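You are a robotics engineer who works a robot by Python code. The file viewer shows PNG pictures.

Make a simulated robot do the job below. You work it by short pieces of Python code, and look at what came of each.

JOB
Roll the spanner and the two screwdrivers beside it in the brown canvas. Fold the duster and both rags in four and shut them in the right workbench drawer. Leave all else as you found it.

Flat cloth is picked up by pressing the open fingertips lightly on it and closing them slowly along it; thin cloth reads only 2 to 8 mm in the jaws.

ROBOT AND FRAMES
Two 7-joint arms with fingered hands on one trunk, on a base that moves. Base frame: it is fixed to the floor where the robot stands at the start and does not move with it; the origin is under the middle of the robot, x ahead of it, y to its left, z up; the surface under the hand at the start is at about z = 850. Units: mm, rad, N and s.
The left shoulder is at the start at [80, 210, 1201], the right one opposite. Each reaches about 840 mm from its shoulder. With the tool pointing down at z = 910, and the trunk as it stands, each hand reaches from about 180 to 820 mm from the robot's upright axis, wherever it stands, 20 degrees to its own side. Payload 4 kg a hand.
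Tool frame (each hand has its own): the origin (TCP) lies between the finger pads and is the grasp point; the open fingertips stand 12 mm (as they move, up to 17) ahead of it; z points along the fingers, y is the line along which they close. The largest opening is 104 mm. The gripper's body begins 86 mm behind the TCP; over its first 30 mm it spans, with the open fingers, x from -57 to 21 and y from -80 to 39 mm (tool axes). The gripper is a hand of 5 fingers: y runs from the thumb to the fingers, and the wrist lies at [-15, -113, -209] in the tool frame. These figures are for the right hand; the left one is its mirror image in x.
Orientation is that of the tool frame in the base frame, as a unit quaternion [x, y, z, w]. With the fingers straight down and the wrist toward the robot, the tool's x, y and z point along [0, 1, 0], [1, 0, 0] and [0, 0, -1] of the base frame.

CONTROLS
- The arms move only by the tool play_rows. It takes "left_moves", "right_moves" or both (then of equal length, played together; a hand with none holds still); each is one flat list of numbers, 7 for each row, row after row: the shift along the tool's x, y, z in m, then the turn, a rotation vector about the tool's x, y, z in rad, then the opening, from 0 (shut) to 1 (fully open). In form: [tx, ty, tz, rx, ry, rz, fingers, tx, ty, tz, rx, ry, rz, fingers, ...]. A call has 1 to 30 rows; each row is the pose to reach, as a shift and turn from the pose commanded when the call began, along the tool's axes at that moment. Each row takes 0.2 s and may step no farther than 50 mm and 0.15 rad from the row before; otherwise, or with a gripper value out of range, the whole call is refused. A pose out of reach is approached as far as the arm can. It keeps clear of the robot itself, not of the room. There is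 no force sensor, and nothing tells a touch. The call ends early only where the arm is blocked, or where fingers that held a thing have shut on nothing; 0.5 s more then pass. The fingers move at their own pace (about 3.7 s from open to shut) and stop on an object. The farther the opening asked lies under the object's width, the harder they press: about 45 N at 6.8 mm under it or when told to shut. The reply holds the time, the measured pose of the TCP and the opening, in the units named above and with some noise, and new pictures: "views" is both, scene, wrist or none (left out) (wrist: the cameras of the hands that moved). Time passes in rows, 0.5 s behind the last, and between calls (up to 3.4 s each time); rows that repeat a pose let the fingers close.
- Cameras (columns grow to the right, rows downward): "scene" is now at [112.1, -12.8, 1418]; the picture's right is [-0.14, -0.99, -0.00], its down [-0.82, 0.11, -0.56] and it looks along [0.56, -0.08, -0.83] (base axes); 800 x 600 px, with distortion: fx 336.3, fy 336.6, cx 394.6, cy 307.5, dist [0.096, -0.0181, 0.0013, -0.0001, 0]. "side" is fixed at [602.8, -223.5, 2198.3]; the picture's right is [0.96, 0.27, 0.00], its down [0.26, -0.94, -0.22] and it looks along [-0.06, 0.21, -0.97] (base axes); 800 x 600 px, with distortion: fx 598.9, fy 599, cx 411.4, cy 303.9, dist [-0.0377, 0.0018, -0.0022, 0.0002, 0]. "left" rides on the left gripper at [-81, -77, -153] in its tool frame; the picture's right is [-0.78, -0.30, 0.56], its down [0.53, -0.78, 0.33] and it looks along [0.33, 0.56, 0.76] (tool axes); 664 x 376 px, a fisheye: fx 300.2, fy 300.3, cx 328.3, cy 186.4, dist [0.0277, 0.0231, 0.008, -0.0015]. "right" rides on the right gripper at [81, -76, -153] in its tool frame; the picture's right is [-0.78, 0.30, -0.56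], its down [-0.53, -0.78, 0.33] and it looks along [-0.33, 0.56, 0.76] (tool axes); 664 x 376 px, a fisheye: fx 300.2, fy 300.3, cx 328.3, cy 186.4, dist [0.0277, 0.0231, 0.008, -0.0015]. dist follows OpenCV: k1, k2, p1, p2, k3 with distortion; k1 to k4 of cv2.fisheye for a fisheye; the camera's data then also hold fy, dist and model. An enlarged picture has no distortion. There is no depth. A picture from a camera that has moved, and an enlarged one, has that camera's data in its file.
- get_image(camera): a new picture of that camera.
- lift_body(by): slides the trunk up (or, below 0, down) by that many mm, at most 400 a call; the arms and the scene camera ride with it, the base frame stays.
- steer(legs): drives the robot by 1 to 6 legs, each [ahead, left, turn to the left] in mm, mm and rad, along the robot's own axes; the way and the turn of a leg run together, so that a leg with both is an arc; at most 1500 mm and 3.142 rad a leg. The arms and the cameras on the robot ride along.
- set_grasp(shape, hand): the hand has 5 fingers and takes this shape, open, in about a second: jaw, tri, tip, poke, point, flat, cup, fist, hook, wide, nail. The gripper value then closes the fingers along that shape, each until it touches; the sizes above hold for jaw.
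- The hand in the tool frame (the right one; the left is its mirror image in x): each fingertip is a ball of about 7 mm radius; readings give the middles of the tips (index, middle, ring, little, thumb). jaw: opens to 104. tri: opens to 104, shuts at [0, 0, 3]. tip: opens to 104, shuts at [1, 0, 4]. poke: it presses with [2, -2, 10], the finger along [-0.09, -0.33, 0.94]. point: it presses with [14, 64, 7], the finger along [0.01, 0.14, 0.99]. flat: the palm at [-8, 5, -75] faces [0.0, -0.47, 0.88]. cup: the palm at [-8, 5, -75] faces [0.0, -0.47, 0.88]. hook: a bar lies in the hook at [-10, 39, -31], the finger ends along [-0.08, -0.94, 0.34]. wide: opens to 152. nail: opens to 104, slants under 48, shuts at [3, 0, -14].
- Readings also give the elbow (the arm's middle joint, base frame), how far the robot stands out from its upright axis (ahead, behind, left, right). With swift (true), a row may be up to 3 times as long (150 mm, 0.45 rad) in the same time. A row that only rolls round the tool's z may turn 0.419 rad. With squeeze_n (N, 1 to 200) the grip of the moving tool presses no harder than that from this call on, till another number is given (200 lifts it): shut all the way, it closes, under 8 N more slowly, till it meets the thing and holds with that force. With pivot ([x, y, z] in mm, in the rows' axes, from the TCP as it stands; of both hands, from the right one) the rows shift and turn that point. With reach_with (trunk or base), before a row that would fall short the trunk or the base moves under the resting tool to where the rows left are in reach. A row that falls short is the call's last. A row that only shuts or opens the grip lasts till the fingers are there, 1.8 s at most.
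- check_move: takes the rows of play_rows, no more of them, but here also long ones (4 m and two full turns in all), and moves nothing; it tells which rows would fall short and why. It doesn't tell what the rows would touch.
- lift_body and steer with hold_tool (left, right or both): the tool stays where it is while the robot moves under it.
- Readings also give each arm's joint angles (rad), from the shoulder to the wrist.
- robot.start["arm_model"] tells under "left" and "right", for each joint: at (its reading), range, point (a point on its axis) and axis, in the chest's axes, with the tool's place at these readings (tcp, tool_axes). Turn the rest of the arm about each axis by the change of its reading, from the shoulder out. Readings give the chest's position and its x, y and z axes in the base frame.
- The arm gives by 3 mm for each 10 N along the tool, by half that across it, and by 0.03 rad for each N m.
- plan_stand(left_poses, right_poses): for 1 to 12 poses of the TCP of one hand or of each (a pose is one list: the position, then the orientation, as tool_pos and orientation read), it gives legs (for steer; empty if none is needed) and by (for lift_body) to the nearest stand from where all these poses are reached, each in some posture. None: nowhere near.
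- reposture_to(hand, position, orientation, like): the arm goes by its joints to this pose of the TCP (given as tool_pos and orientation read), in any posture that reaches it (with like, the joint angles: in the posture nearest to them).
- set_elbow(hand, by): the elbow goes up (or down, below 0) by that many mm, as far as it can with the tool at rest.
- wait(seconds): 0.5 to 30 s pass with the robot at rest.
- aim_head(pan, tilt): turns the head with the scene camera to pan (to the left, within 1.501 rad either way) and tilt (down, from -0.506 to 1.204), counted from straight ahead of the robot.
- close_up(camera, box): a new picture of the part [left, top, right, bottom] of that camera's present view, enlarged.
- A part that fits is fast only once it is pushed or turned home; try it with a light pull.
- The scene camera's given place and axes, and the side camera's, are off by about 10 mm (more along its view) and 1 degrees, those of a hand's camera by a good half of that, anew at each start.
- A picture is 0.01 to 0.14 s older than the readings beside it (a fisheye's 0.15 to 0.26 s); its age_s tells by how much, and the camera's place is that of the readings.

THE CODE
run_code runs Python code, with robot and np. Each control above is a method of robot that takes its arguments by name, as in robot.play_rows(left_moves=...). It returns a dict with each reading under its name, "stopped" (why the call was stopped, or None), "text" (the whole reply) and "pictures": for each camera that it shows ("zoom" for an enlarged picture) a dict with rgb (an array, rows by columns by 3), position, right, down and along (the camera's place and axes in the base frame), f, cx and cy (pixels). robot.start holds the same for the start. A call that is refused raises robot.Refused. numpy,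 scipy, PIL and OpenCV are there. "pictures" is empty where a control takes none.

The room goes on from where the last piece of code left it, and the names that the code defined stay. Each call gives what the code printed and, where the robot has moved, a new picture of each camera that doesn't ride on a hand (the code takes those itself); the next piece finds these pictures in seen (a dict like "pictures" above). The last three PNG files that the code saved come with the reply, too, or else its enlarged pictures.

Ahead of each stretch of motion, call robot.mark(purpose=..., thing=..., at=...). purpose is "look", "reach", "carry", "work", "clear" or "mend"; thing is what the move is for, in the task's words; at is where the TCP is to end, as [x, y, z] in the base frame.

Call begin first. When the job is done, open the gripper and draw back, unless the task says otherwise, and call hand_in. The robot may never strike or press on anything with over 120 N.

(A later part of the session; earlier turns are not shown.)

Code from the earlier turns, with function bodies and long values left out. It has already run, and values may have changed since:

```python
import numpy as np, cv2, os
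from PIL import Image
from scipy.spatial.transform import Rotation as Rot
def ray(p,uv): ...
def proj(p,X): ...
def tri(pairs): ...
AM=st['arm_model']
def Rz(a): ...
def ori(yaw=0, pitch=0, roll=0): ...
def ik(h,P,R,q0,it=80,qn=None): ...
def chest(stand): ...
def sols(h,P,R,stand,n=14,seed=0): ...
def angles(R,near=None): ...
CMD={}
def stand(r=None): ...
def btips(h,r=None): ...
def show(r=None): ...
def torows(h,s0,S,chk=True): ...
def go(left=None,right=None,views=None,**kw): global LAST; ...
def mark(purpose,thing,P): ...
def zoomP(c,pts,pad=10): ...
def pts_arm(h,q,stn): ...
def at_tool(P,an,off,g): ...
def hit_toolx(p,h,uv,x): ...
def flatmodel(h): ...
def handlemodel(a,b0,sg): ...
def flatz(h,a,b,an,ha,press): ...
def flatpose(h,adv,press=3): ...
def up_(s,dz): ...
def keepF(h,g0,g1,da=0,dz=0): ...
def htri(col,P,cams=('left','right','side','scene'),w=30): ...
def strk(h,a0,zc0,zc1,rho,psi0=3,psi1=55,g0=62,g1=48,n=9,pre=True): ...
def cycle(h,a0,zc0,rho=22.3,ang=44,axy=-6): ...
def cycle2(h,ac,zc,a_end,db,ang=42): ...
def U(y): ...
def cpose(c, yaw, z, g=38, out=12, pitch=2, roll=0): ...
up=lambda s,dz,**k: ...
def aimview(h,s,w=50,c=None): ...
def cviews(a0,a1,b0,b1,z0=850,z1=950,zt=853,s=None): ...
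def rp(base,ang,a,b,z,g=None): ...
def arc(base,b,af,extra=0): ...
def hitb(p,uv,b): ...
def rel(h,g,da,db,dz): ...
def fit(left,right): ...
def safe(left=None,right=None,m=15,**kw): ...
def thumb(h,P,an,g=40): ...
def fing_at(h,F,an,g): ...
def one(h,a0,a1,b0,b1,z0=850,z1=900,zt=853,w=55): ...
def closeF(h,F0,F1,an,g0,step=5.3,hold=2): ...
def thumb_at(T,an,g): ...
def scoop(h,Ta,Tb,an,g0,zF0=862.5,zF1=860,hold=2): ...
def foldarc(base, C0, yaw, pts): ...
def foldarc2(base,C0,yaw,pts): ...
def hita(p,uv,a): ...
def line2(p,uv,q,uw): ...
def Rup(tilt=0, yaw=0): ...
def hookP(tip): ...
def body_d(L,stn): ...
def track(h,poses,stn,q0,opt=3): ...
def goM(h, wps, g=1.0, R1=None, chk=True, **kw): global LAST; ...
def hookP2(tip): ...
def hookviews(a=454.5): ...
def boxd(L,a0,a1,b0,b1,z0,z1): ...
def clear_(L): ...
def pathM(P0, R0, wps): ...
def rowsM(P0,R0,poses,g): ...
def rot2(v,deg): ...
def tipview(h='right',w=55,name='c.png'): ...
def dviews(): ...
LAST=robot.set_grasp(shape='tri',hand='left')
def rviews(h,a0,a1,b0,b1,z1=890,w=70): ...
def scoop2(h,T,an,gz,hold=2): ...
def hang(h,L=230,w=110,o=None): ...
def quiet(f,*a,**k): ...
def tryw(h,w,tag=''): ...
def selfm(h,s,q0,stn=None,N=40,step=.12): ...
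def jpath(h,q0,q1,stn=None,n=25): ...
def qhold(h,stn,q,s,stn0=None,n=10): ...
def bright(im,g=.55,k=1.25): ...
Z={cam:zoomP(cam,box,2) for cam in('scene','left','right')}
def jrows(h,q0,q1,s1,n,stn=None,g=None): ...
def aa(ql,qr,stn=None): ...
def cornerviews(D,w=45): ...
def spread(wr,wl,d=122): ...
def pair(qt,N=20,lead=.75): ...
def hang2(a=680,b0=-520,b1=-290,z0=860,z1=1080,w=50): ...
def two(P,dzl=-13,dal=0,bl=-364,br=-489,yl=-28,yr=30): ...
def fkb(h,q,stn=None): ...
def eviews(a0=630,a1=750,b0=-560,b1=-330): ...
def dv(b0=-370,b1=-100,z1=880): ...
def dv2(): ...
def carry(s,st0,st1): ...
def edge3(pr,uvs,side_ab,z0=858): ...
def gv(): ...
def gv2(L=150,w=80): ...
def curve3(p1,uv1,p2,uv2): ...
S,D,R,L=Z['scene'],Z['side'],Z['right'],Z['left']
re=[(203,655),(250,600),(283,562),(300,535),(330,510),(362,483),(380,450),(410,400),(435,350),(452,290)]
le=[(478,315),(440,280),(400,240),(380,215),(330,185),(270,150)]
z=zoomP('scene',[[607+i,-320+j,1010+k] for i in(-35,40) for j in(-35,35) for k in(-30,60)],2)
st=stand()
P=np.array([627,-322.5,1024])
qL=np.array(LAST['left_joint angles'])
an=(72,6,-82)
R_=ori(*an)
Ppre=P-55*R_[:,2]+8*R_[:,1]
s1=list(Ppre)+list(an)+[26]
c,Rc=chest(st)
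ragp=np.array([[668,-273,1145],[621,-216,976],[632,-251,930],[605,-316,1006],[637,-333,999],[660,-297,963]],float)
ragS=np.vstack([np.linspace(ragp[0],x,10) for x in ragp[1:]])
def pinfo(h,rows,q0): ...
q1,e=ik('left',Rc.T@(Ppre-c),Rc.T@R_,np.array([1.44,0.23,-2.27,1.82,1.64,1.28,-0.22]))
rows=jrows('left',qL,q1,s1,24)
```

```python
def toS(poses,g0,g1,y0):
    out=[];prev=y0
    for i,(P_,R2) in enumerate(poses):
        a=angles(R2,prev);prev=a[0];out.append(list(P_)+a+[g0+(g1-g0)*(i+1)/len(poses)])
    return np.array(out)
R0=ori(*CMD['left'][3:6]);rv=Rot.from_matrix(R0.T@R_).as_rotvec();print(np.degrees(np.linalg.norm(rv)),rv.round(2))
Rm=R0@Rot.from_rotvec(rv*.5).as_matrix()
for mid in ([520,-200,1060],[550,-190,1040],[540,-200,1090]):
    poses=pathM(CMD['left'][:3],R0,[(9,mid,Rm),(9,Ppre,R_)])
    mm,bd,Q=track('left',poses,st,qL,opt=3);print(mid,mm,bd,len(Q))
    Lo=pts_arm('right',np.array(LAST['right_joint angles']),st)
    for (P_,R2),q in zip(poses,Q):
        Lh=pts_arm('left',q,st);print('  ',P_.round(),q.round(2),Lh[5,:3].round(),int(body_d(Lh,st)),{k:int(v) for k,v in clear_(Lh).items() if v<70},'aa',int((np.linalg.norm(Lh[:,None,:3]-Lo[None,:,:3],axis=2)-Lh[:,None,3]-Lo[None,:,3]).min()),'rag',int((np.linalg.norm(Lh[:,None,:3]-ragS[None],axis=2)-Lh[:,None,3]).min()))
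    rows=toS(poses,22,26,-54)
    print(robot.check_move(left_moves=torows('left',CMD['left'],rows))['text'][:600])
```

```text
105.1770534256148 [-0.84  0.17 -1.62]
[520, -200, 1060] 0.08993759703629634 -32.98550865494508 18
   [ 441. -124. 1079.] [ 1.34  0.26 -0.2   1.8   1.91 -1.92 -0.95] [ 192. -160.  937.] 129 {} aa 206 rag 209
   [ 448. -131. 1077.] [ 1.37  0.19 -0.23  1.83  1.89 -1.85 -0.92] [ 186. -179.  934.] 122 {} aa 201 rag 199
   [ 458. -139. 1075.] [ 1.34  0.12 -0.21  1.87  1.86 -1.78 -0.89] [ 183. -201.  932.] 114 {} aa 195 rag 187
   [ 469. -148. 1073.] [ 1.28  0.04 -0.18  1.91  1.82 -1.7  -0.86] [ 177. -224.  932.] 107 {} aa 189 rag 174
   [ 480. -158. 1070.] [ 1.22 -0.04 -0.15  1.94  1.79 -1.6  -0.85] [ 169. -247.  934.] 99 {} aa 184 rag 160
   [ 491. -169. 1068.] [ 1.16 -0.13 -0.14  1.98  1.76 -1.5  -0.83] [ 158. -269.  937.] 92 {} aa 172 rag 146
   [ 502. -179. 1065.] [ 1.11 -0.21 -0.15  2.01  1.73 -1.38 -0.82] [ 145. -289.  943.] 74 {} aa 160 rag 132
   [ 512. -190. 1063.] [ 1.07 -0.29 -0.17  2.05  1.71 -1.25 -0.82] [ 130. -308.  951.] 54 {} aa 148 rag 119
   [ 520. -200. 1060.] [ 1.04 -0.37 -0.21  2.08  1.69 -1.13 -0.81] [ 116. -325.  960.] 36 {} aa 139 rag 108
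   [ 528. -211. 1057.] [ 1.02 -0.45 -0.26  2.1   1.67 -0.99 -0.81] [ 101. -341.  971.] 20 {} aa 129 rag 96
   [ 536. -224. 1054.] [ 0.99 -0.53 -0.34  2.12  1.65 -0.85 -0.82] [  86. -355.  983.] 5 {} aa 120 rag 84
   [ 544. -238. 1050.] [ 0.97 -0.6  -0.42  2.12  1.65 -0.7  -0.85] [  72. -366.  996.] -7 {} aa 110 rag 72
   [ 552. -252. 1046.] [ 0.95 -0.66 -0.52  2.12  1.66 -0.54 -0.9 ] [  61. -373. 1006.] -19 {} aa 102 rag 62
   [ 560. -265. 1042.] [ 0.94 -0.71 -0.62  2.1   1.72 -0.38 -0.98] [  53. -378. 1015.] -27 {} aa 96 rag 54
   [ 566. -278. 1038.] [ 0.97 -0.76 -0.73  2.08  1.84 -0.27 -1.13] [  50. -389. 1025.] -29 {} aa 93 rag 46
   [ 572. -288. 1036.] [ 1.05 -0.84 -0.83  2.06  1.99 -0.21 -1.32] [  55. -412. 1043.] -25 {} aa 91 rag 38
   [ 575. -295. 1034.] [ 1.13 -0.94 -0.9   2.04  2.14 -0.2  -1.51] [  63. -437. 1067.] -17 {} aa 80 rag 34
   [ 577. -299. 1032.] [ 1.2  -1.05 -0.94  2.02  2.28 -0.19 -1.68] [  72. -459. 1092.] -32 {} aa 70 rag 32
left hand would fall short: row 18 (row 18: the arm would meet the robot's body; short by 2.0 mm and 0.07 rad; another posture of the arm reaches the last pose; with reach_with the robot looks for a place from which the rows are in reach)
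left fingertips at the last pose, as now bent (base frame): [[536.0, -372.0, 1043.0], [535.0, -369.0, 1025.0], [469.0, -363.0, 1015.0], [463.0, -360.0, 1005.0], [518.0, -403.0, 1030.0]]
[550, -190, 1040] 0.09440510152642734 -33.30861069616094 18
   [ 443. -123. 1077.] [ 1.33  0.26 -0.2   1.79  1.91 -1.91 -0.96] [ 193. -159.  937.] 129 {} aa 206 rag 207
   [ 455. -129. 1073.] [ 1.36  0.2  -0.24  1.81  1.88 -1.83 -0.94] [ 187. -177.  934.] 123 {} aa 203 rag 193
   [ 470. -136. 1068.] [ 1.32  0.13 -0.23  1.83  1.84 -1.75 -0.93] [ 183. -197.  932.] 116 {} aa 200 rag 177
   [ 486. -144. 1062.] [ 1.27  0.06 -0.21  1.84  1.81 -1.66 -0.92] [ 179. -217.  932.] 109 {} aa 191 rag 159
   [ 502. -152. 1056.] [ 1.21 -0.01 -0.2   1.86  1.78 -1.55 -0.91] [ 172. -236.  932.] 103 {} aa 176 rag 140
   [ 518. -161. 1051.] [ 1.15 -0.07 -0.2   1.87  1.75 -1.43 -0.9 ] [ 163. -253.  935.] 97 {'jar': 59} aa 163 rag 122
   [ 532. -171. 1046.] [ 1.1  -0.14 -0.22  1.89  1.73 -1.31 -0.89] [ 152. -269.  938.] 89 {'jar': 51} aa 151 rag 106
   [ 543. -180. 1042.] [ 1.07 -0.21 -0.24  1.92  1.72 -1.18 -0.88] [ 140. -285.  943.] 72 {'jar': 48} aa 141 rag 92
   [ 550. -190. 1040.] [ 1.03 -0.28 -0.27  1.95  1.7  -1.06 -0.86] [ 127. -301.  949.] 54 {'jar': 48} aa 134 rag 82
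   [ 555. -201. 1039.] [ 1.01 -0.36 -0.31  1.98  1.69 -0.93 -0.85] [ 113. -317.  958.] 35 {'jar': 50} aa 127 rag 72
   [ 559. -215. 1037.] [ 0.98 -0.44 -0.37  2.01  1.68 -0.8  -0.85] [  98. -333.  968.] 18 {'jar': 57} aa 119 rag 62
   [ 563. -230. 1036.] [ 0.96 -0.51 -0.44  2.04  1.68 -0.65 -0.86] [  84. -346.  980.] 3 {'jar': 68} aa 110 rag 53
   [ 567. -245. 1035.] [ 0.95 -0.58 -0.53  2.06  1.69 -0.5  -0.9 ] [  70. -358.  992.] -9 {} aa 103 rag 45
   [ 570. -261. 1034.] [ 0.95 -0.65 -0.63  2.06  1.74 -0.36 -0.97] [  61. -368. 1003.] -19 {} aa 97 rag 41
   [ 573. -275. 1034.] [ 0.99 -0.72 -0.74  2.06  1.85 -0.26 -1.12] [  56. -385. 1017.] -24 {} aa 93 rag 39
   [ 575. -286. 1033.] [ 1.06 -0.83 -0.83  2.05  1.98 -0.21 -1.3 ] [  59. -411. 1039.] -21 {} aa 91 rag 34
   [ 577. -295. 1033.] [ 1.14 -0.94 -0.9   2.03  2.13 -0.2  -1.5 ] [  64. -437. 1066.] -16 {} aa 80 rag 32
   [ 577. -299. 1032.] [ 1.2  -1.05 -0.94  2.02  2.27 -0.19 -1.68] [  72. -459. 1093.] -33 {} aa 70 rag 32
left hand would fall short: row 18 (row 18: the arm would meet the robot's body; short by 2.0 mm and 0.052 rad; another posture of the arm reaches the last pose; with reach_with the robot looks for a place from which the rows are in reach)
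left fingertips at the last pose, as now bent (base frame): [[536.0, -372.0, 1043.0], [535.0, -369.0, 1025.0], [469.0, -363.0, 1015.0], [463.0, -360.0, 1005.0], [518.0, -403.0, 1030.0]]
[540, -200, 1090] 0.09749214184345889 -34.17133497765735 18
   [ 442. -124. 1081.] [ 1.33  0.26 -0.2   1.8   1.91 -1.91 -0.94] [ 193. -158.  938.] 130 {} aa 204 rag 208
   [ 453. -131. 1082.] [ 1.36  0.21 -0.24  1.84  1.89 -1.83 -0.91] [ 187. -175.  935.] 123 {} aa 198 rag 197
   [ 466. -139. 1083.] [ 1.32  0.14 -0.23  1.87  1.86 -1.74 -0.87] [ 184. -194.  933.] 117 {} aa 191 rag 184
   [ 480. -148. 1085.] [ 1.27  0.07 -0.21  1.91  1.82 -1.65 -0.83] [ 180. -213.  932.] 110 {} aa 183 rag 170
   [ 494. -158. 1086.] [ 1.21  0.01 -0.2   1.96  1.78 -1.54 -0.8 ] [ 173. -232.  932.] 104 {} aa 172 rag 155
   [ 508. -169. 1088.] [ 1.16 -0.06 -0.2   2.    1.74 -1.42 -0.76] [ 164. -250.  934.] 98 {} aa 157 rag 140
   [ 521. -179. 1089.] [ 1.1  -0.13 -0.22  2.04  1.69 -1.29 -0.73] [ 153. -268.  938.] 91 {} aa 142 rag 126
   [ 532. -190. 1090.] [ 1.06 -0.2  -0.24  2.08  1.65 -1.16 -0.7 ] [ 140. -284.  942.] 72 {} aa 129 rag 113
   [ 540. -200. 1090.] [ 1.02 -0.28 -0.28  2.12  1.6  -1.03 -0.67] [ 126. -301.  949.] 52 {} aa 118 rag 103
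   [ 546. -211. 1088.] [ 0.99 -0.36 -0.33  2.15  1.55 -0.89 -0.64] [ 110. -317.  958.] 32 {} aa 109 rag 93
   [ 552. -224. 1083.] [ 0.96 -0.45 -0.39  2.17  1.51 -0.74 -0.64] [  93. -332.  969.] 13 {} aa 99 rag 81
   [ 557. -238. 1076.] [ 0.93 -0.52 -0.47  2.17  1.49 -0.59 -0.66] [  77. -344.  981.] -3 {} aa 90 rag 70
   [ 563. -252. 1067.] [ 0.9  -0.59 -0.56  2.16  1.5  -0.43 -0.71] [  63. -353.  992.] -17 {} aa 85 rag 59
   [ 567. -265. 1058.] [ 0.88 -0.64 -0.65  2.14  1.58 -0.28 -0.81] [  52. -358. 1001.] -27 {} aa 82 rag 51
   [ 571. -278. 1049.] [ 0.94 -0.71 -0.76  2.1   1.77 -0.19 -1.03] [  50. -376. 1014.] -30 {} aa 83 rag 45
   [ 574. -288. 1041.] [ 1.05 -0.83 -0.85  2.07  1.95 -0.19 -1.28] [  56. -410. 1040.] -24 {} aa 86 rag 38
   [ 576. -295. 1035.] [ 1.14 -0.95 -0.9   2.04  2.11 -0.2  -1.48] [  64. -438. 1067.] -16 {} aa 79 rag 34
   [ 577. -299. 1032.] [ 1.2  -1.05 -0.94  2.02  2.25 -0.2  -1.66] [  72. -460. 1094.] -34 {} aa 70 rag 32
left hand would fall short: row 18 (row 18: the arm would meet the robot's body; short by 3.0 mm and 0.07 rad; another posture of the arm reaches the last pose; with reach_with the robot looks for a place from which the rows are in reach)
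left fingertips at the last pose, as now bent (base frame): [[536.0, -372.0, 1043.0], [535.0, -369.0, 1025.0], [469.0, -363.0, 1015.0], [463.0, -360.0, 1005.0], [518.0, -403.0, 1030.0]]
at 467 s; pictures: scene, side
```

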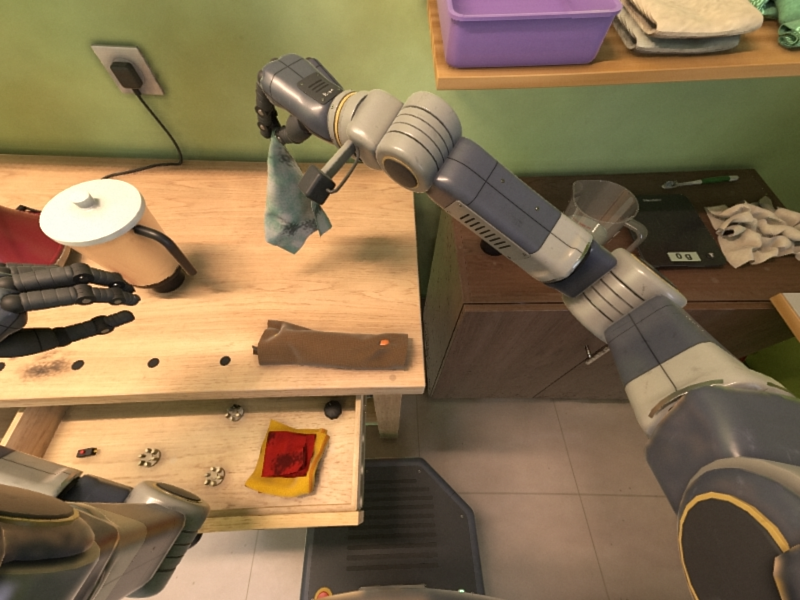

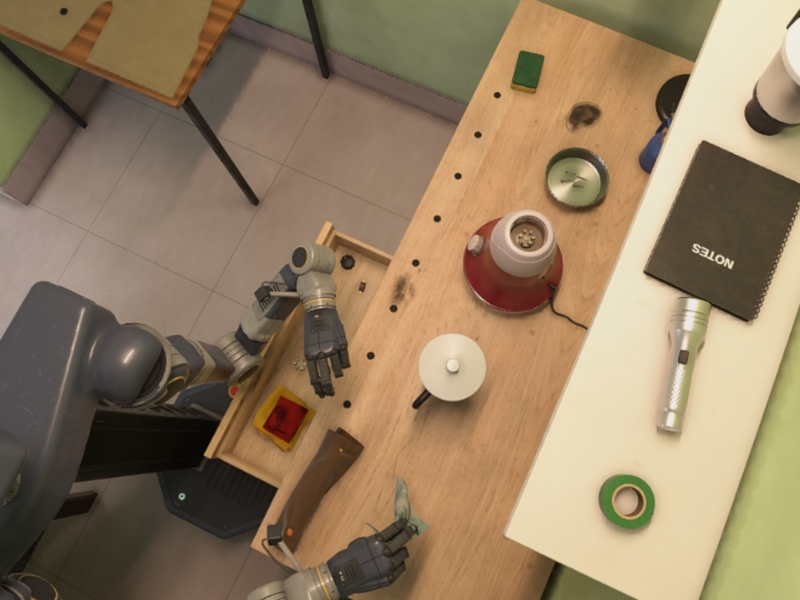

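```python
H0=CMD['right'].copy();qR=np.array(LAST['right_joint angles'])
def moved(X,Hn): return (np.array(X,float)-H0[:3])@Rz(Hn[3]-H0[3]).T+Hn[:3]
def minnorm(h,rows,q):
    Q=[]
    for s in rows:
        q,e=ik(h,Rc.T@(s[:3]-c),Rc.T@ori(*s[3:6]),q);Q.append(q.copy())
        if e>3e-3: return None
    return np.array(Q)
lo,hi=np.array(AM['left']['range']).T
def evalp(wl,wr,ql,qr,rag=None):
    Ql=minnorm('left',wl,ql);Qr=minnorm('right',wr,qr)
    if Ql is None or Qr is None: return None
    aa=bd=cl=1e9
    for a_,b_ in zip(Ql,Qr):
        A_,B_=pts_arm('left',a_,st),pts_arm('right',b_,st);aa=min(aa,(np.linalg.norm(A_[:,None,:3]-B_[None,:,:3],axis=2)-A_[:,None,3]-B_[None,:,3]).min());bd=min(bd,body_d(A_,st),body_d(B_,st));cl=min(cl,min(clear_(A_).values()),min(clear_(B_).values()))
    return dict(aa=int(aa),body=int(bd),cl=int(cl),ml=round(float(np.minimum(Ql[3:]-lo,hi-Ql[3:]).min()),2),mr=round(float(np.minimum(Qr-lo,hi-Qr).min()),2),dq=round(float(np.abs(np.diff(Ql,axis=0)).max()),2),ql=Ql[-1].round(2),qr=Qr[-1].round(2))
def lin(s0,s1,n):
    u=np.arange(1,n+1)/n;u=.4*(3*u*u-2*u**3)+.6*u;R0=ori(*s0[3:6]);rv=Rot.from_matrix(R0.T@ori(*s1[3:6])).as_rotvec()
    return toS([(np.array(s0[:3])*(1-t)+np.array(s1[:3])*t,R0@Rot.from_rotvec(rv*t).as_matrix()) for t in u],s0[6],s1[6],s0[3])
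for hy in(-15,-5,5,15):
  for hp in([660,-440,1150],[700,-440,1150],[700,-400,1150],[700,-440,1110]):
    Hn=np.array(hp+[hy,44,0,0.]);Pn=moved(P,Hn);an=(72+hy-H0[3],6,-82);R_=ori(*an);pre=list(Pn-55*R_[:,2]+8*R_[:,1])+list(an)+[26]
    wl=np.vstack([lin(CMD['left'],pre,14),lin(pre,list(Pn)+list(an)+[20],4)]);wr=np.vstack([lin(H0,Hn,12),[Hn]*6])
    e=evalp(wl,wr,qL,qR);print(hy,hp,Pn.round(),e)
    if e:
        EL=[680,-361,1050,-28,42,0,0];ER=[680,-490,1050,30,42,0,0]
        print('      ->',evalp(lin(wl[-1],EL,16),lin(Hn,ER,16),e['ql'],e['qr']))
```

```text
-15 [660, -440, 1150] [ 600. -422. 1024.] {'aa': 49, 'body': 108, 'cl': 68, 'ml': 0.23, 'mr': 0.26, 'dq': 0.1, 'ql': array([ 0.6 ,  0.06, -0.67,  1.78,  1.26, -0.78,  0.25]), 'qr': array([-0.07,  0.92, -0.96,  1.77, -0.59, -1.75,  0.98])}
      -> {'aa': 21, 'body': 114, 'cl': 73, 'ml': 0.69, 'mr': 0.3, 'dq': 0.06, 'ql': array([ 0.56,  0.41, -0.78,  1.87,  0.51, -0.77, -0.14]), 'qr': array([ 0.9 ,  0.74, -1.34,  1.86,  0.45, -0.59,  0.31])}
-15 [700, -440, 1150] [ 640. -422. 1024.] {'aa': 49, 'body': 116, 'cl': 56, 'ml': 0.25, 'mr': 0.37, 'dq': 0.11, 'ql': array([ 0.48,  0.21, -0.61,  1.64,  1.32, -0.71,  0.27]), 'qr': array([-0.07,  0.95, -0.92,  1.64, -0.55, -1.64,  1.01])}
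      -> {'aa': 21, 'body': 126, 'cl': 59, 'ml': 0.7, 'mr': 0.41, 'dq': 0.06, 'ql': array([ 0.52,  0.4 , -0.74,  1.87,  0.51, -0.78, -0.17]), 'qr': array([ 0.89,  0.72, -1.32,  1.86,  0.47, -0.6 ,  0.28])}
-15 [700, -400, 1150] [ 640. -382. 1024.] {'aa': 49, 'body': 121, 'cl': 50, 'ml': 0.24, 'mr': 0.35, 'dq': 0.1, 'ql': array([ 0.56,  0.21, -0.56,  1.64,  1.38, -0.83,  0.21]), 'qr': array([-0.18,  1.01, -0.91,  1.53, -0.57, -1.66,  1.06])}
      -> {'aa': 21, 'body': 126, 'cl': 60, 'ml': 0.7, 'mr': 0.38, 'dq': 0.07, 'ql': array([ 0.51,  0.39, -0.72,  1.87,  0.51, -0.78, -0.17]), 'qr': array([ 0.89,  0.72, -1.32,  1.86,  0.46, -0.6 ,  0.28])}
-15 [700, -440, 1110] [ 640. -422.  984.] {'aa': 49, 'body': 113, 'cl': 34, 'ml': 0.25, 'mr': 0.45, 'dq': 0.1, 'ql': array([ 0.51,  0.17, -0.63,  1.54,  1.46, -0.69,  0.07]), 'qr': array([-0.06,  0.84, -0.92,  1.63, -0.64, -1.56,  1.05])}
      -> {'aa': 21, 'body': 122, 'cl': 40, 'ml': 0.7, 'mr': 0.48, 'dq': 0.07, 'ql': array([ 0.53,  0.4 , -0.74,  1.87,  0.51, -0.78, -0.16]), 'qr': array([ 0.88,  0.7 , -1.3 ,  1.86,  0.48, -0.61,  0.25])}
-5 [660, -440, 1150] [ 598. -433. 1024.] {'aa': 49, 'body': 82, 'cl': 80, 'ml': 0.25, 'mr': 0.43, 'dq': 0.12, 'ql': array([ 0.66, -0.08, -0.82,  1.87,  1.  , -0.57,  0.39]), 'qr': array([ 0.05,  0.86, -0.97,  1.88, -0.47, -1.58,  0.91])}
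      -> {'aa': 22, 'body': 104, 'cl': 82, 'ml': 0.67, 'mr': 0.46, 'dq': 0.04, 'ql': array([ 0.65,  0.45, -0.91,  1.87,  0.5 , -0.74, -0.07]), 'qr': array([ 0.89,  0.72, -1.31,  1.86,  0.47, -0.6 ,  0.27])}
-5 [700, -440, 1150] [ 638. -433. 1024.] {'aa': 49, 'body': 103, 'cl': 67, 'ml': 0.27, 'mr': 0.54, 'dq': 0.13, 'ql': array([ 0.49,  0.1 , -0.72,  1.75,  1.  , -0.49,  0.51]), 'qr': array([ 0.06,  0.9 , -0.93,  1.76, -0.42, -1.47,  0.92])}
      -> {'aa': 22, 'body': 117, 'cl': 71, 'ml': 0.7, 'mr': 0.57, 'dq': 0.05, 'ql': array([ 0.59,  0.42, -0.83,  1.87,  0.5 , -0.76, -0.12]), 'qr': array([ 0.89,  0.71, -1.3 ,  1.86,  0.47, -0.6 ,  0.26])}
-5 [700, -400, 1150] [ 638. -393. 1024.] {'aa': 49, 'body': 107, 'cl': 67, 'ml': 0.26, 'mr': 0.5, 'dq': 0.12, 'ql': array([ 0.57,  0.08, -0.64,  1.76,  1.15, -0.62,  0.36]), 'qr': array([-0.07,  0.95, -0.92,  1.66, -0.46, -1.5 ,  0.98])}
      -> {'aa': 22, 'body': 115, 'cl': 71, 'ml': 0.7, 'mr': 0.54, 'dq': 0.05, 'ql': array([ 0.55,  0.41, -0.77,  1.87,  0.51, -0.77, -0.15]), 'qr': array([ 0.88,  0.7 , -1.3 ,  1.86,  0.47, -0.6 ,  0.25])}
-5 [700, -440, 1110] [ 638. -433.  984.] {'aa': 49, 'body': 100, 'cl': 36, 'ml': 0.27, 'mr': 0.63, 'dq': 0.12, 'ql': array([ 0.55,  0.06, -0.75,  1.64,  1.24, -0.44,  0.21]), 'qr': array([ 0.07,  0.77, -0.94,  1.74, -0.53, -1.38,  0.96])}
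      -> {'aa': 22, 'body': 114, 'cl': 41, 'ml': 0.7, 'mr': 0.66, 'dq': 0.06, 'ql': array([ 0.58,  0.42, -0.82,  1.87,  0.5 , -0.76, -0.12]), 'qr': array([ 0.88,  0.69, -1.29,  1.86,  0.48, -0.61,  0.23])}
5 [660, -440, 1150] [ 597. -444. 1024.] {'aa': 49, 'body': 24, 'cl': 84, 'ml': 0.27, 'mr': 0.6, 'dq': 0.14, 'ql': array([ 0.99, -0.34, -1.14,  1.91,  0.73, -0.45,  0.39]), 'qr': array([ 0.19,  0.82, -0.98,  1.97, -0.3 , -1.4 ,  0.82])}
      -> {'aa': 23, 'body': 48, 'cl': 88, 'ml': 0.64, 'mr': 0.57, 'dq': 0.17, 'ql': array([ 0.91,  0.81, -1.41,  1.87,  0.33, -0.59,  0.5 ]), 'qr': array([ 0.88,  0.7 , -1.3 ,  1.86,  0.47, -0.6 ,  0.25])}
5 [700, -440, 1150] [ 637. -444. 1024.] {'aa': 49, 'body': 69, 'cl': 73, 'ml': 0.3, 'mr': 0.72, 'dq': 0.22, 'ql': array([ 0.66,  0.05, -1.04,  1.8 ,  0.24, -0.31,  1.22]), 'qr': array([ 0.19,  0.87, -0.93,  1.83, -0.25, -1.29,  0.82])}
      -> {'aa': 23, 'body': 116, 'cl': 75, 'ml': 0.7, 'mr': 0.66, 'dq': 0.08, 'ql': array([ 0.88,  0.72, -1.33,  1.87,  0.38, -0.61,  0.36]), 'qr': array([ 0.88,  0.69, -1.29,  1.86,  0.48, -0.61,  0.23])}
5 [700, -400, 1150] [ 637. -404. 1024.] {'aa': 49, 'body': 81, 'cl': 74, 'ml': 0.28, 'mr': 0.68, 'dq': 0.16, 'ql': array([ 0.65, -0.01, -0.84,  1.83,  0.71, -0.39,  0.7 ]), 'qr': array([ 0.06,  0.91, -0.93,  1.75, -0.31, -1.33,  0.88])}
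      -> {'aa': 23, 'body': 109, 'cl': 76, 'ml': 0.7, 'mr': 0.67, 'dq': 0.05, 'ql': array([ 0.69,  0.48, -0.98,  1.87,  0.49, -0.73, -0.02]), 'qr': array([ 0.88,  0.69, -1.29,  1.86,  0.48, -0.61,  0.24])}
5 [700, -440, 1110] [ 637. -444.  984.] {'aa': 49, 'body': 58, 'cl': 44, 'ml': 0.29, 'mr': 0.74, 'dq': 0.23, 'ql': array([ 0.83, -0.02, -1.16,  1.69,  0.62, -0.2 ,  0.77]), 'qr': array([ 0.2 ,  0.73, -0.95,  1.82, -0.36, -1.19,  0.83])}
      -> {'aa': 23, 'body': 109, 'cl': 48, 'ml': 0.7, 'mr': 0.67, 'dq': 0.06, 'ql': array([ 0.86,  0.66, -1.26,  1.87,  0.41, -0.64,  0.26]), 'qr': array([ 0.87,  0.68, -1.27,  1.86,  0.49, -0.62,  0.21])}
15 [660, -440, 1150] [ 599. -455. 1024.] {'aa': 49, 'body': -14, 'cl': 84, 'ml': 0.29, 'mr': 0.56, 'dq': 0.16, 'ql': array([ 1.18, -0.76, -1.16,  1.89,  0.83, -0.4 , -0.12]), 'qr': array([ 0.34,  0.8 , -0.99,  2.01, -0.08, -1.21,  0.7 ])}
      -> None
15 [700, -440, 1150] [ 639. -455. 1024.] {'aa': 49, 'body': 20, 'cl': 84, 'ml': 0.33, 'mr': 0.7, 'dq': 0.2, 'ql': array([ 1.33, -0.56, -1.41,  1.79,  0.55, -0.32,  0.3 ]), 'qr': array([ 0.32,  0.86, -0.95,  1.87, -0.03, -1.11,  0.69])}
      -> None
15 [700, -400, 1150] [ 639. -415. 1024.] {'aa': 49, 'body': 32, 'cl': 84, 'ml': 0.31, 'mr': 0.77, 'dq': 0.2, 'ql': array([ 1.27, -0.39, -1.36,  1.84,  0.51, -0.35,  0.53]), 'qr': array([ 0.19,  0.89, -0.94,  1.8 , -0.11, -1.15,  0.76])}
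      -> None
15 [700, -440, 1110] [ 639. -455.  984.] {'aa': 49, 'body': 11, 'cl': 44, 'ml': 0.32, 'mr': 0.72, 'dq': 0.17, 'ql': array([ 1.28, -0.5 , -1.34,  1.68,  0.91, -0.24, -0.  ]), 'qr': array([ 0.35,  0.72, -0.97,  1.85, -0.12, -1.  ,  0.68])}
      -> None
at 467 s; pictures: none, as the robot has not moved
```

```python
Hn=np.array([700,-420,1150,-8,44,0,0.]);Pn=moved(P,Hn);an=(72+Hn[3]-H0[3],6,-82);R_=ori(*an);pre=list(Pn-62*R_[:,2]+4*R_[:,1])+list(an)+[28]
wl=lin(CMD['left'],pre,16);wr=np.vstack([lin(H0,Hn,12),[Hn]*4]);print(Pn.round(),np.round(pre),evalp(wl,wr,qL,qR))
Ql=minnorm('left',wl,qL);dm=[]
for q,s in zip(Ql,wr):
    Lh=pts_arm('left',q,st);rg=moved(ragS,s);dm.append(int((np.linalg.norm(Lh[:,None,:3]-rg[None],axis=2)-Lh[:,None,3]).min()))
print(dm)
assert min(dm)>20
mark('reach','green rag',pre)
safe(left=wl,right=wr,m=15)
A0=moved([605,-316.5,1006],CMD['right']);print(A0)
def av(C,w=40):
    box=[np.array(C)+[i,j,k] for i in(-w,w) for j in(-w,w) for k in(-w*.8,w*1.4)]
    for cam,n in zip(('right','left','scene'),'abc'):
        z=zoomP(cam,box,2);Z[cam]=z;Image.fromarray(bright(z['rgb'],.6,1.15)).save(n+'.png')
av(A0+[0,-10,10],50)
```

```text
[ 638. -410. 1024.] [ 626. -350. 1033.   14.    6.  -82.   28.] {'aa': 75, 'body': 108, 'cl': 74, 'ml': 0.22, 'mr': 0.47, 'dq': 0.1, 'ql': array([ 0.69,  0.09, -0.58,  1.78,  1.28, -0.84,  0.27]), 'qr': array([-0.04,  0.94, -0.92,  1.68, -0.48, -1.54,  0.98])}
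[211, 204, 197, 190, 182, 173, 160, 146, 132, 118, 105, 91, 74, 60, 49, 40]
left err 0.0 margin 0.05 {'jar': 76, 'bench': 101, 'roll': 74, 'dfront': 85} q [ 0.69  0.09 -0.58  1.78  1.28 -0.84  0.27] elb [ 185. -202.  932.]
right err 0.0 margin 0.47 {} q [-0.04  0.94 -0.92  1.68 -0.48 -1.54  0.98] elb [ 420. -642. 1047.]
arm-arm 75
16 rows in reach
["left joints allow a turn about the tool's z of: [2.967, -2.793]", "right joints allow a turn about the tool's z of: [2.443, -4.189]"]
t 471.0 stopped None stand [ 105.9 -429.4    0.2 1232.8]
Traceback (most recent call last):
  File "code116", line 20, in safe
    if c>=m and ok: return go(left,right,**kw)
                           ~~^^^^^^^^^^^^^^^^^
  File "code14", line 73, in go
    show();return LAST
    ~~~~^^
  File "code14", line 27, in show
    for h in HS: print(' ',h,'cmd',CMD[h].round(1),'meas',meas(h,r).round(1),'elb',Bn(r[h+'_elbow']).round(),'q',np.round(r[h+'_joint angles'],2))
                                                          ~~~~^^^^^
  File "code14", line 14, in meas
    return np.array(list(Bn(r[h+'_tool_pos']))+angles(RB.T@qR(r[h+'_orientation']),near)+[r[h+'_grip_width']])
                                                           ~~^^^^^^^^^^^^^^^^^^^^^
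TypeError: 'numpy.ndarray' object is not callable
at 471 s; pictures: scene, side
```

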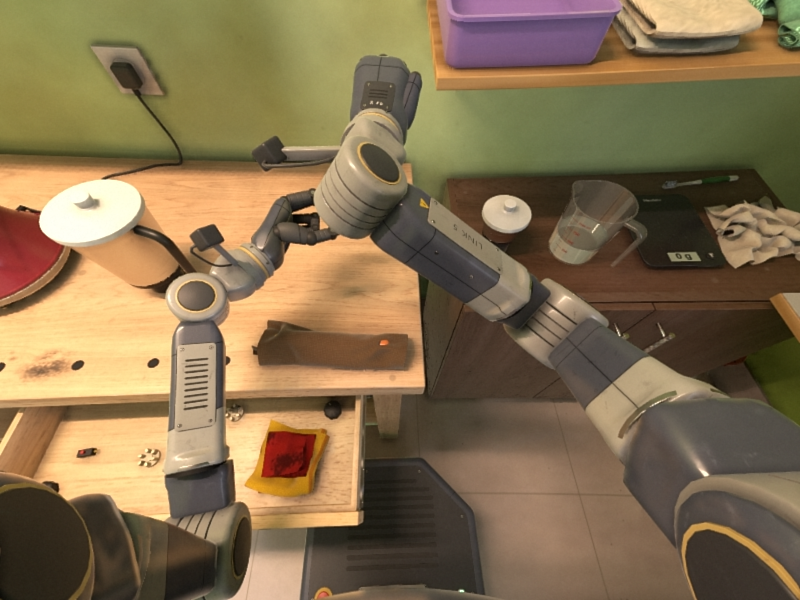

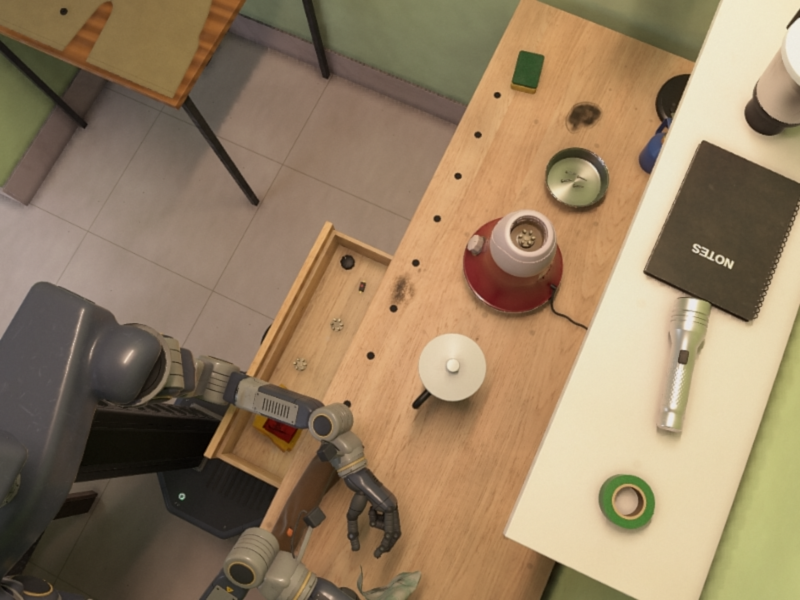

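```python
def qR(q): return Rot.from_quat(q).as_matrix()
show()
A0=moved([605,-316.5,1006],CMD['right']);print(A0)
def av(C,w=40):
    box=[np.array(C)+[i,j,k] for i in(-w,w) for j in(-w,w) for k in(-w*.8,w*1.4)]
    for cam,n in zip(('right','left','side'),'abc'):
        try:
            z=zoomP(cam,box,2);Z[cam]=z;Image.fromarray(bright(z['rgb'],.6,1.15)).save(n+'.png')
        except Exception as e: print(cam,'none')
av(A0+[0,0,10],50)
for cam in('right','left','side'): print(cam,proj(Z[cam],[A0,moved([637.5,-332.8,998.6],CMD['right']),Pn]).round().tolist())
print(btips('left').round())
```

```text
t 471.0 stopped None stand [ 105.9 -429.4    0.2 1232.8]
  left cmd [ 626.3 -349.6 1033.4   13.8    6.   -82.    28. ] meas [ 626.7 -350.  1033.6   14.1    6.2  -82.1   28.4] elb [ 182. -207.  933.] q [ 0.62  0.08 -0.5   1.78  1.28 -0.84  0.26]
  right cmd [ 700. -420. 1150.   -8.   44.    0.    0.] meas [ 699.8 -421.  1150.2   -8.2   44.2    0.1    0. ] elb [ 419. -642. 1045.] q [-0.05  0.93 -0.91  1.68 -0.5  -1.54  0.97]
[ 631.48 -388.1  1006.4 ]
right [[292.0, 599.0], [406.0, 590.0], [406.0, 528.0]]
left [[222.0, 379.0], [281.0, 412.0], [304.0, 349.0]]
side [[430.0, 329.0], [379.0, 475.0], [407.0, 448.0]]
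[[ 648. -351. 1044.]
 [ 649. -347. 1027.]
 [ 607. -294. 1015.]
 [ 606. -287. 1006.]
 [ 607. -358. 1031.]]
at 471 s; pictures: a.png, b.png, c.png
```

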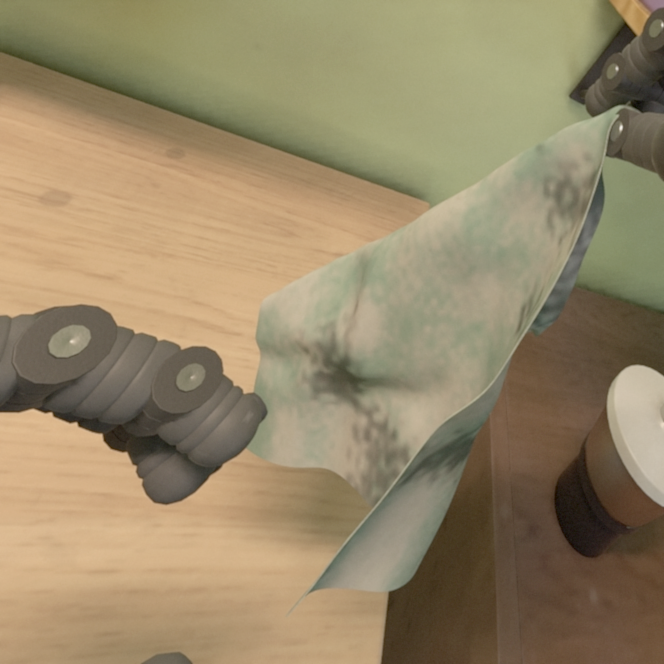

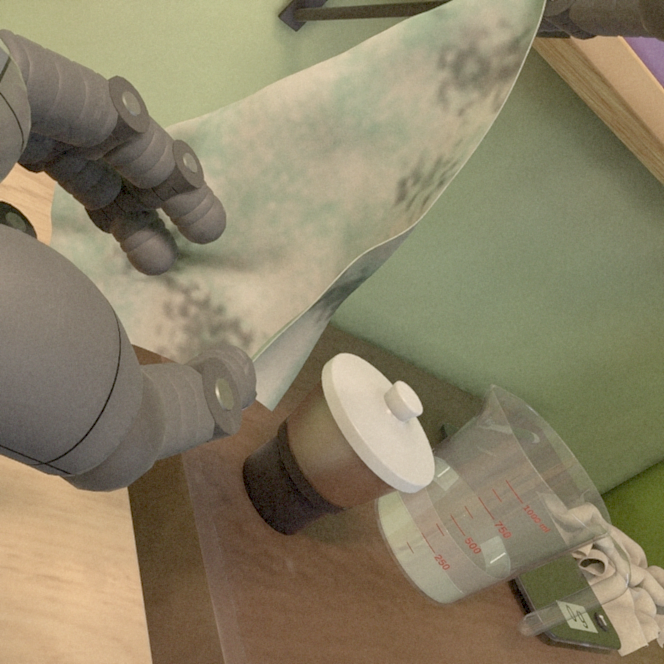

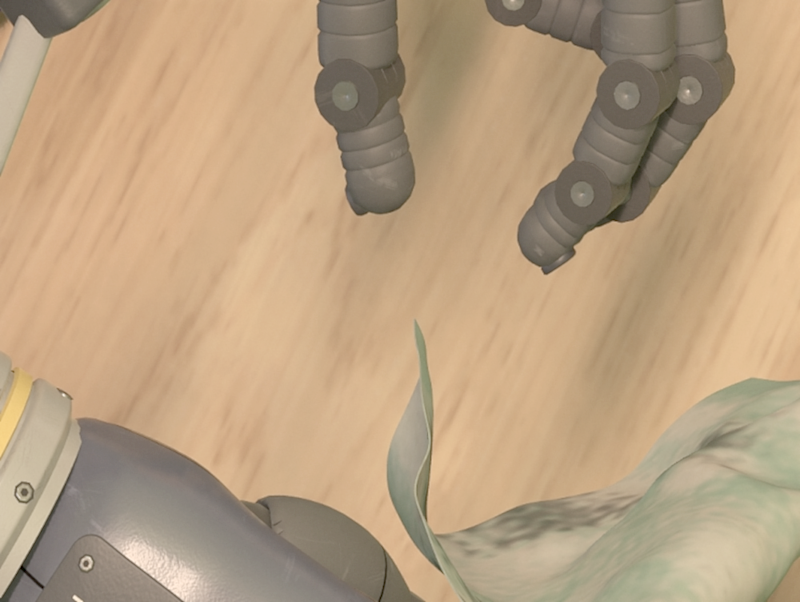

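```python
R,L,D=Z['right'],Z['left'],Z['side']
print('A',tri([(R,(287,615)),(D,(415,320))]))
print('A2',tri([(R,(408,583)),(D,(388,470)),(L,(272,410))]))
re=[(287,615),(320,575),(360,527),(400,475),(435,432),(485,390),(510,355)]
le=[(232,378),(255,355),(300,315),(335,282),(362,255),(415,225),(450,175)]
E=curve3(R,re[1:6],L,le)
E2=curve3(R,re[1:6],D,[(415,320),(420,360),(421,390),(427,440),(422,480),(425,520),(450,580)])
for cam in('right','left','side'): print(cam,proj(Z[cam],btips('left')[[0,1,4]]).round().tolist())
```

```text
A (array([ 627.5, -387. , 1008.9]), [0.2, 0.2])
A2 (array([ 636.6, -423.9,  997.1]), [1.8, 1.1, 0.8])
(320, 575) [ 633. -392. 1013.] 0.2
(360, 527) [ 637. -395. 1027.] 0.1
(400, 475) [ 639. -395. 1047.] 0.2
(435, 432) [ 643. -399. 1059.] 0.3
(485, 390) [ 645. -404. 1076.] 0.3
(320, 575) [ 630. -389. 1020.] 0.2
(360, 527) [ 634. -392. 1034.] 0.3
(400, 475) [ 637. -394. 1050.] 0.5
(435, 432) [ 641. -397. 1062.] 0.4
(485, 390) [ 645. -405. 1075.] 0.3
right [[232.0, 428.0], [187.0, 464.0], [144.0, 723.0]]
left [[207.0, 217.0], [156.0, 247.0], [227.0, 377.0]]
side [[547.0, 241.0], [563.0, 214.0], [381.0, 180.0]]
at 471 s; pictures: none, as the robot has not moved
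```

```python
an=(12,4,-80);tg=at_tool([635.5,-408.5,1023.5],an,[0,0,3.5],20)
safe(left=[(5,tg)],m=15)
print(btips('left').round())
av([634,-400,1015],38)
```

```text
left err 0.0 margin 0.79 {'jar': 107, 'bench': 99, 'roll': 71, 'dfront': 85} q [ 0.51  0.13 -0.59  1.75  1.13 -0.71  0.42] elb [ 199. -197.  933.]
right err 0 margin 0.46 {} q [-0.05  0.93 -0.91  1.68 -0.5  -1.54  0.97] elb [ 419. -641. 1046.]
arm-arm 43
5 rows in reach
["left joints allow a turn about the tool's z of: [2.967, -2.793]"]
t 472.4 stopped None stand [ 105.9 -429.5    0.2 1232.8]
  left cmd [ 634.7 -405.1 1024.1   12.     4.   -80.    20. ] meas [ 634.9 -405.8 1024.3   12.2    4.3  -80.2   20.2] elb [ 195. -199.  933.] q [ 0.5   0.13 -0.58  1.75  1.14 -0.71  0.41]
  right cmd [ 700. -420. 1150.   -8.   44.    0.    0.] meas [ 699.7 -421.1 1150.3   -8.2   44.2    0.1    0. ] elb [ 419. -642. 1045.] q [-0.05  0.93 -0.91  1.68 -0.5  -1.55  0.97]
[[ 652. -408. 1034.]
 [ 653. -405. 1016.]
 [ 617. -350. 1009.]
 [ 615. -342.  999.]
 [ 620. -412. 1022.]]
at 472 s; pictures: scene, side, a.png, b.png, c.png
```

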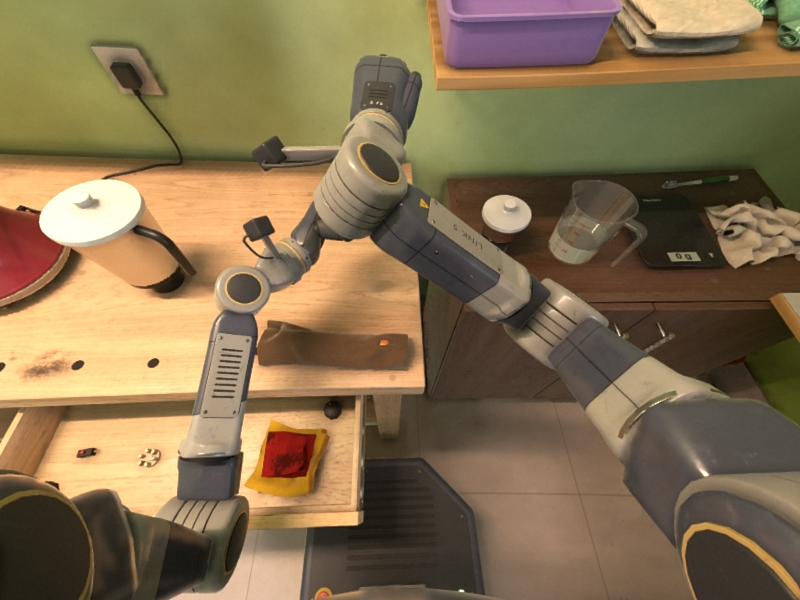

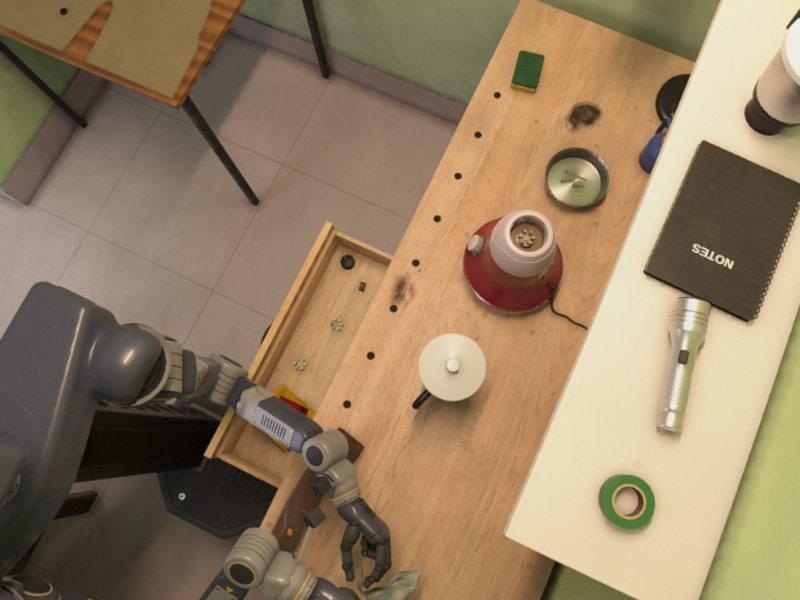

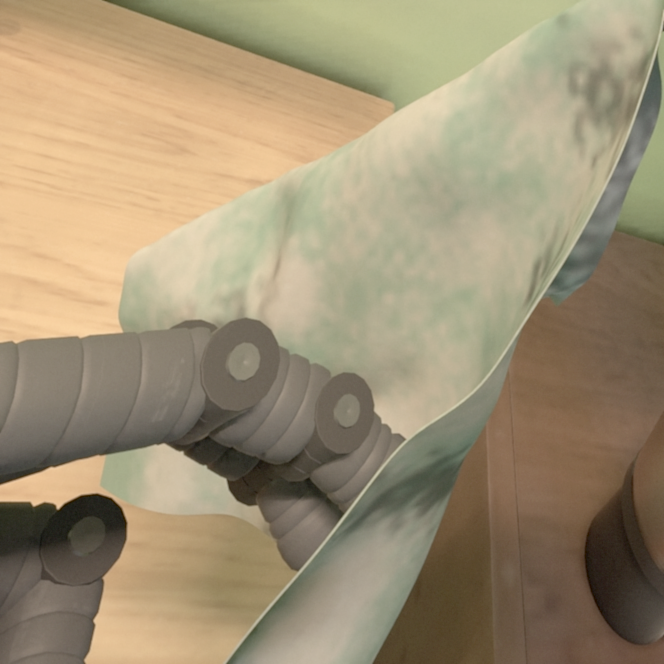

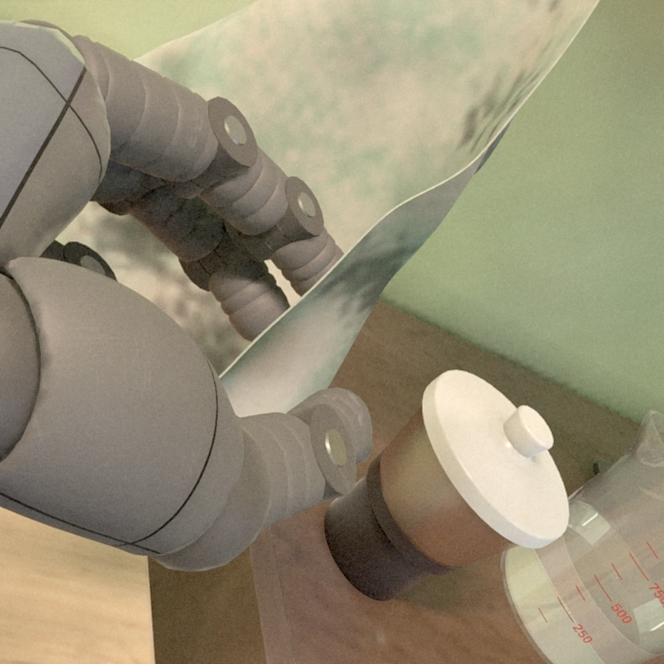

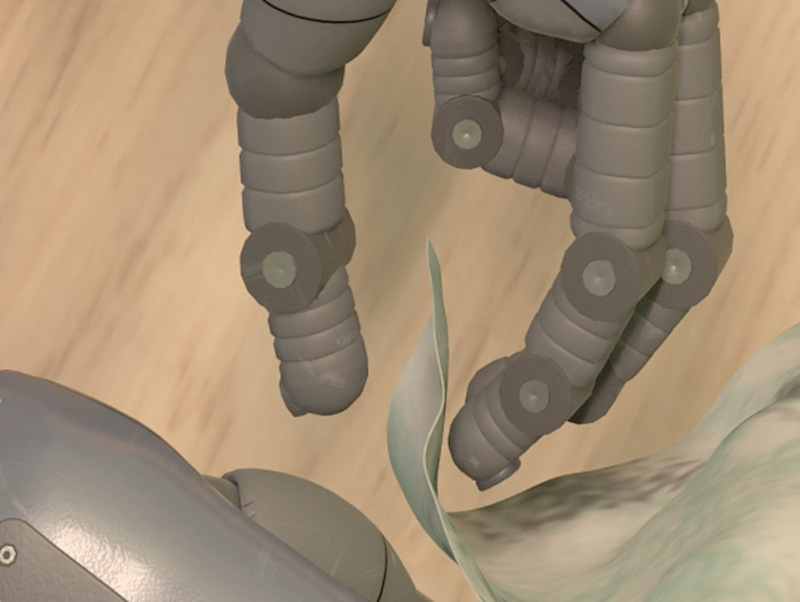

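```python
s=CMD['left'].copy();s[6]=0
go(left=np.array([s,s]),squeeze_n=8)
print(LAST['left_fingertips']);print(btips('left').round(1),btips('right').round(1))
av([634,-400,1015],38)
```

```text
["left joints allow a turn about the tool's z of: [2.967, -2.793]"]
t 474.9 stopped None stand [ 105.9 -429.5    0.2 1232.8]
  left cmd [ 634.7 -405.1 1024.1   12.     4.   -80.     0. ] meas [ 635.2 -405.6 1024.7   12.3    4.3  -80.4    0. ] elb [ 196. -199.  933.] q [ 0.5   0.13 -0.58  1.75  1.13 -0.71  0.41]
  right cmd [ 700. -420. 1150.   -8.   44.    0.    0.] meas [ 699.8 -421.  1150.2   -8.2   44.2    0.1    0. ] elb [ 419. -642. 1045.] q [-0.05  0.93 -0.91  1.68 -0.5  -1.54  0.97]
[[-11.0, 2.6, 4.0], [7.2, 2.7, 5.2], [24.6, -6.9, -62.6], [36.1, -7.7, -68.6], [0.0, -6.7, 4.7]]
[[ 638.2 -410.9 1035. ]
 [ 639.2 -408.8 1017. ]
 [ 615.4 -342.6 1010.4]
 [ 613.7 -334.9 1000.1]
 [ 629.7 -411.6 1023.4]] [[ 705.3 -412.  1149. ]
 [ 701.8 -429.5 1147.8]
 [ 648.2 -438.8 1193.2]
 [ 643.3 -450.8 1196.5]
 [ 697.4 -419.7 1142. ]]
at 475 s; pictures: scene, side, a.png, b.png, c.png
```

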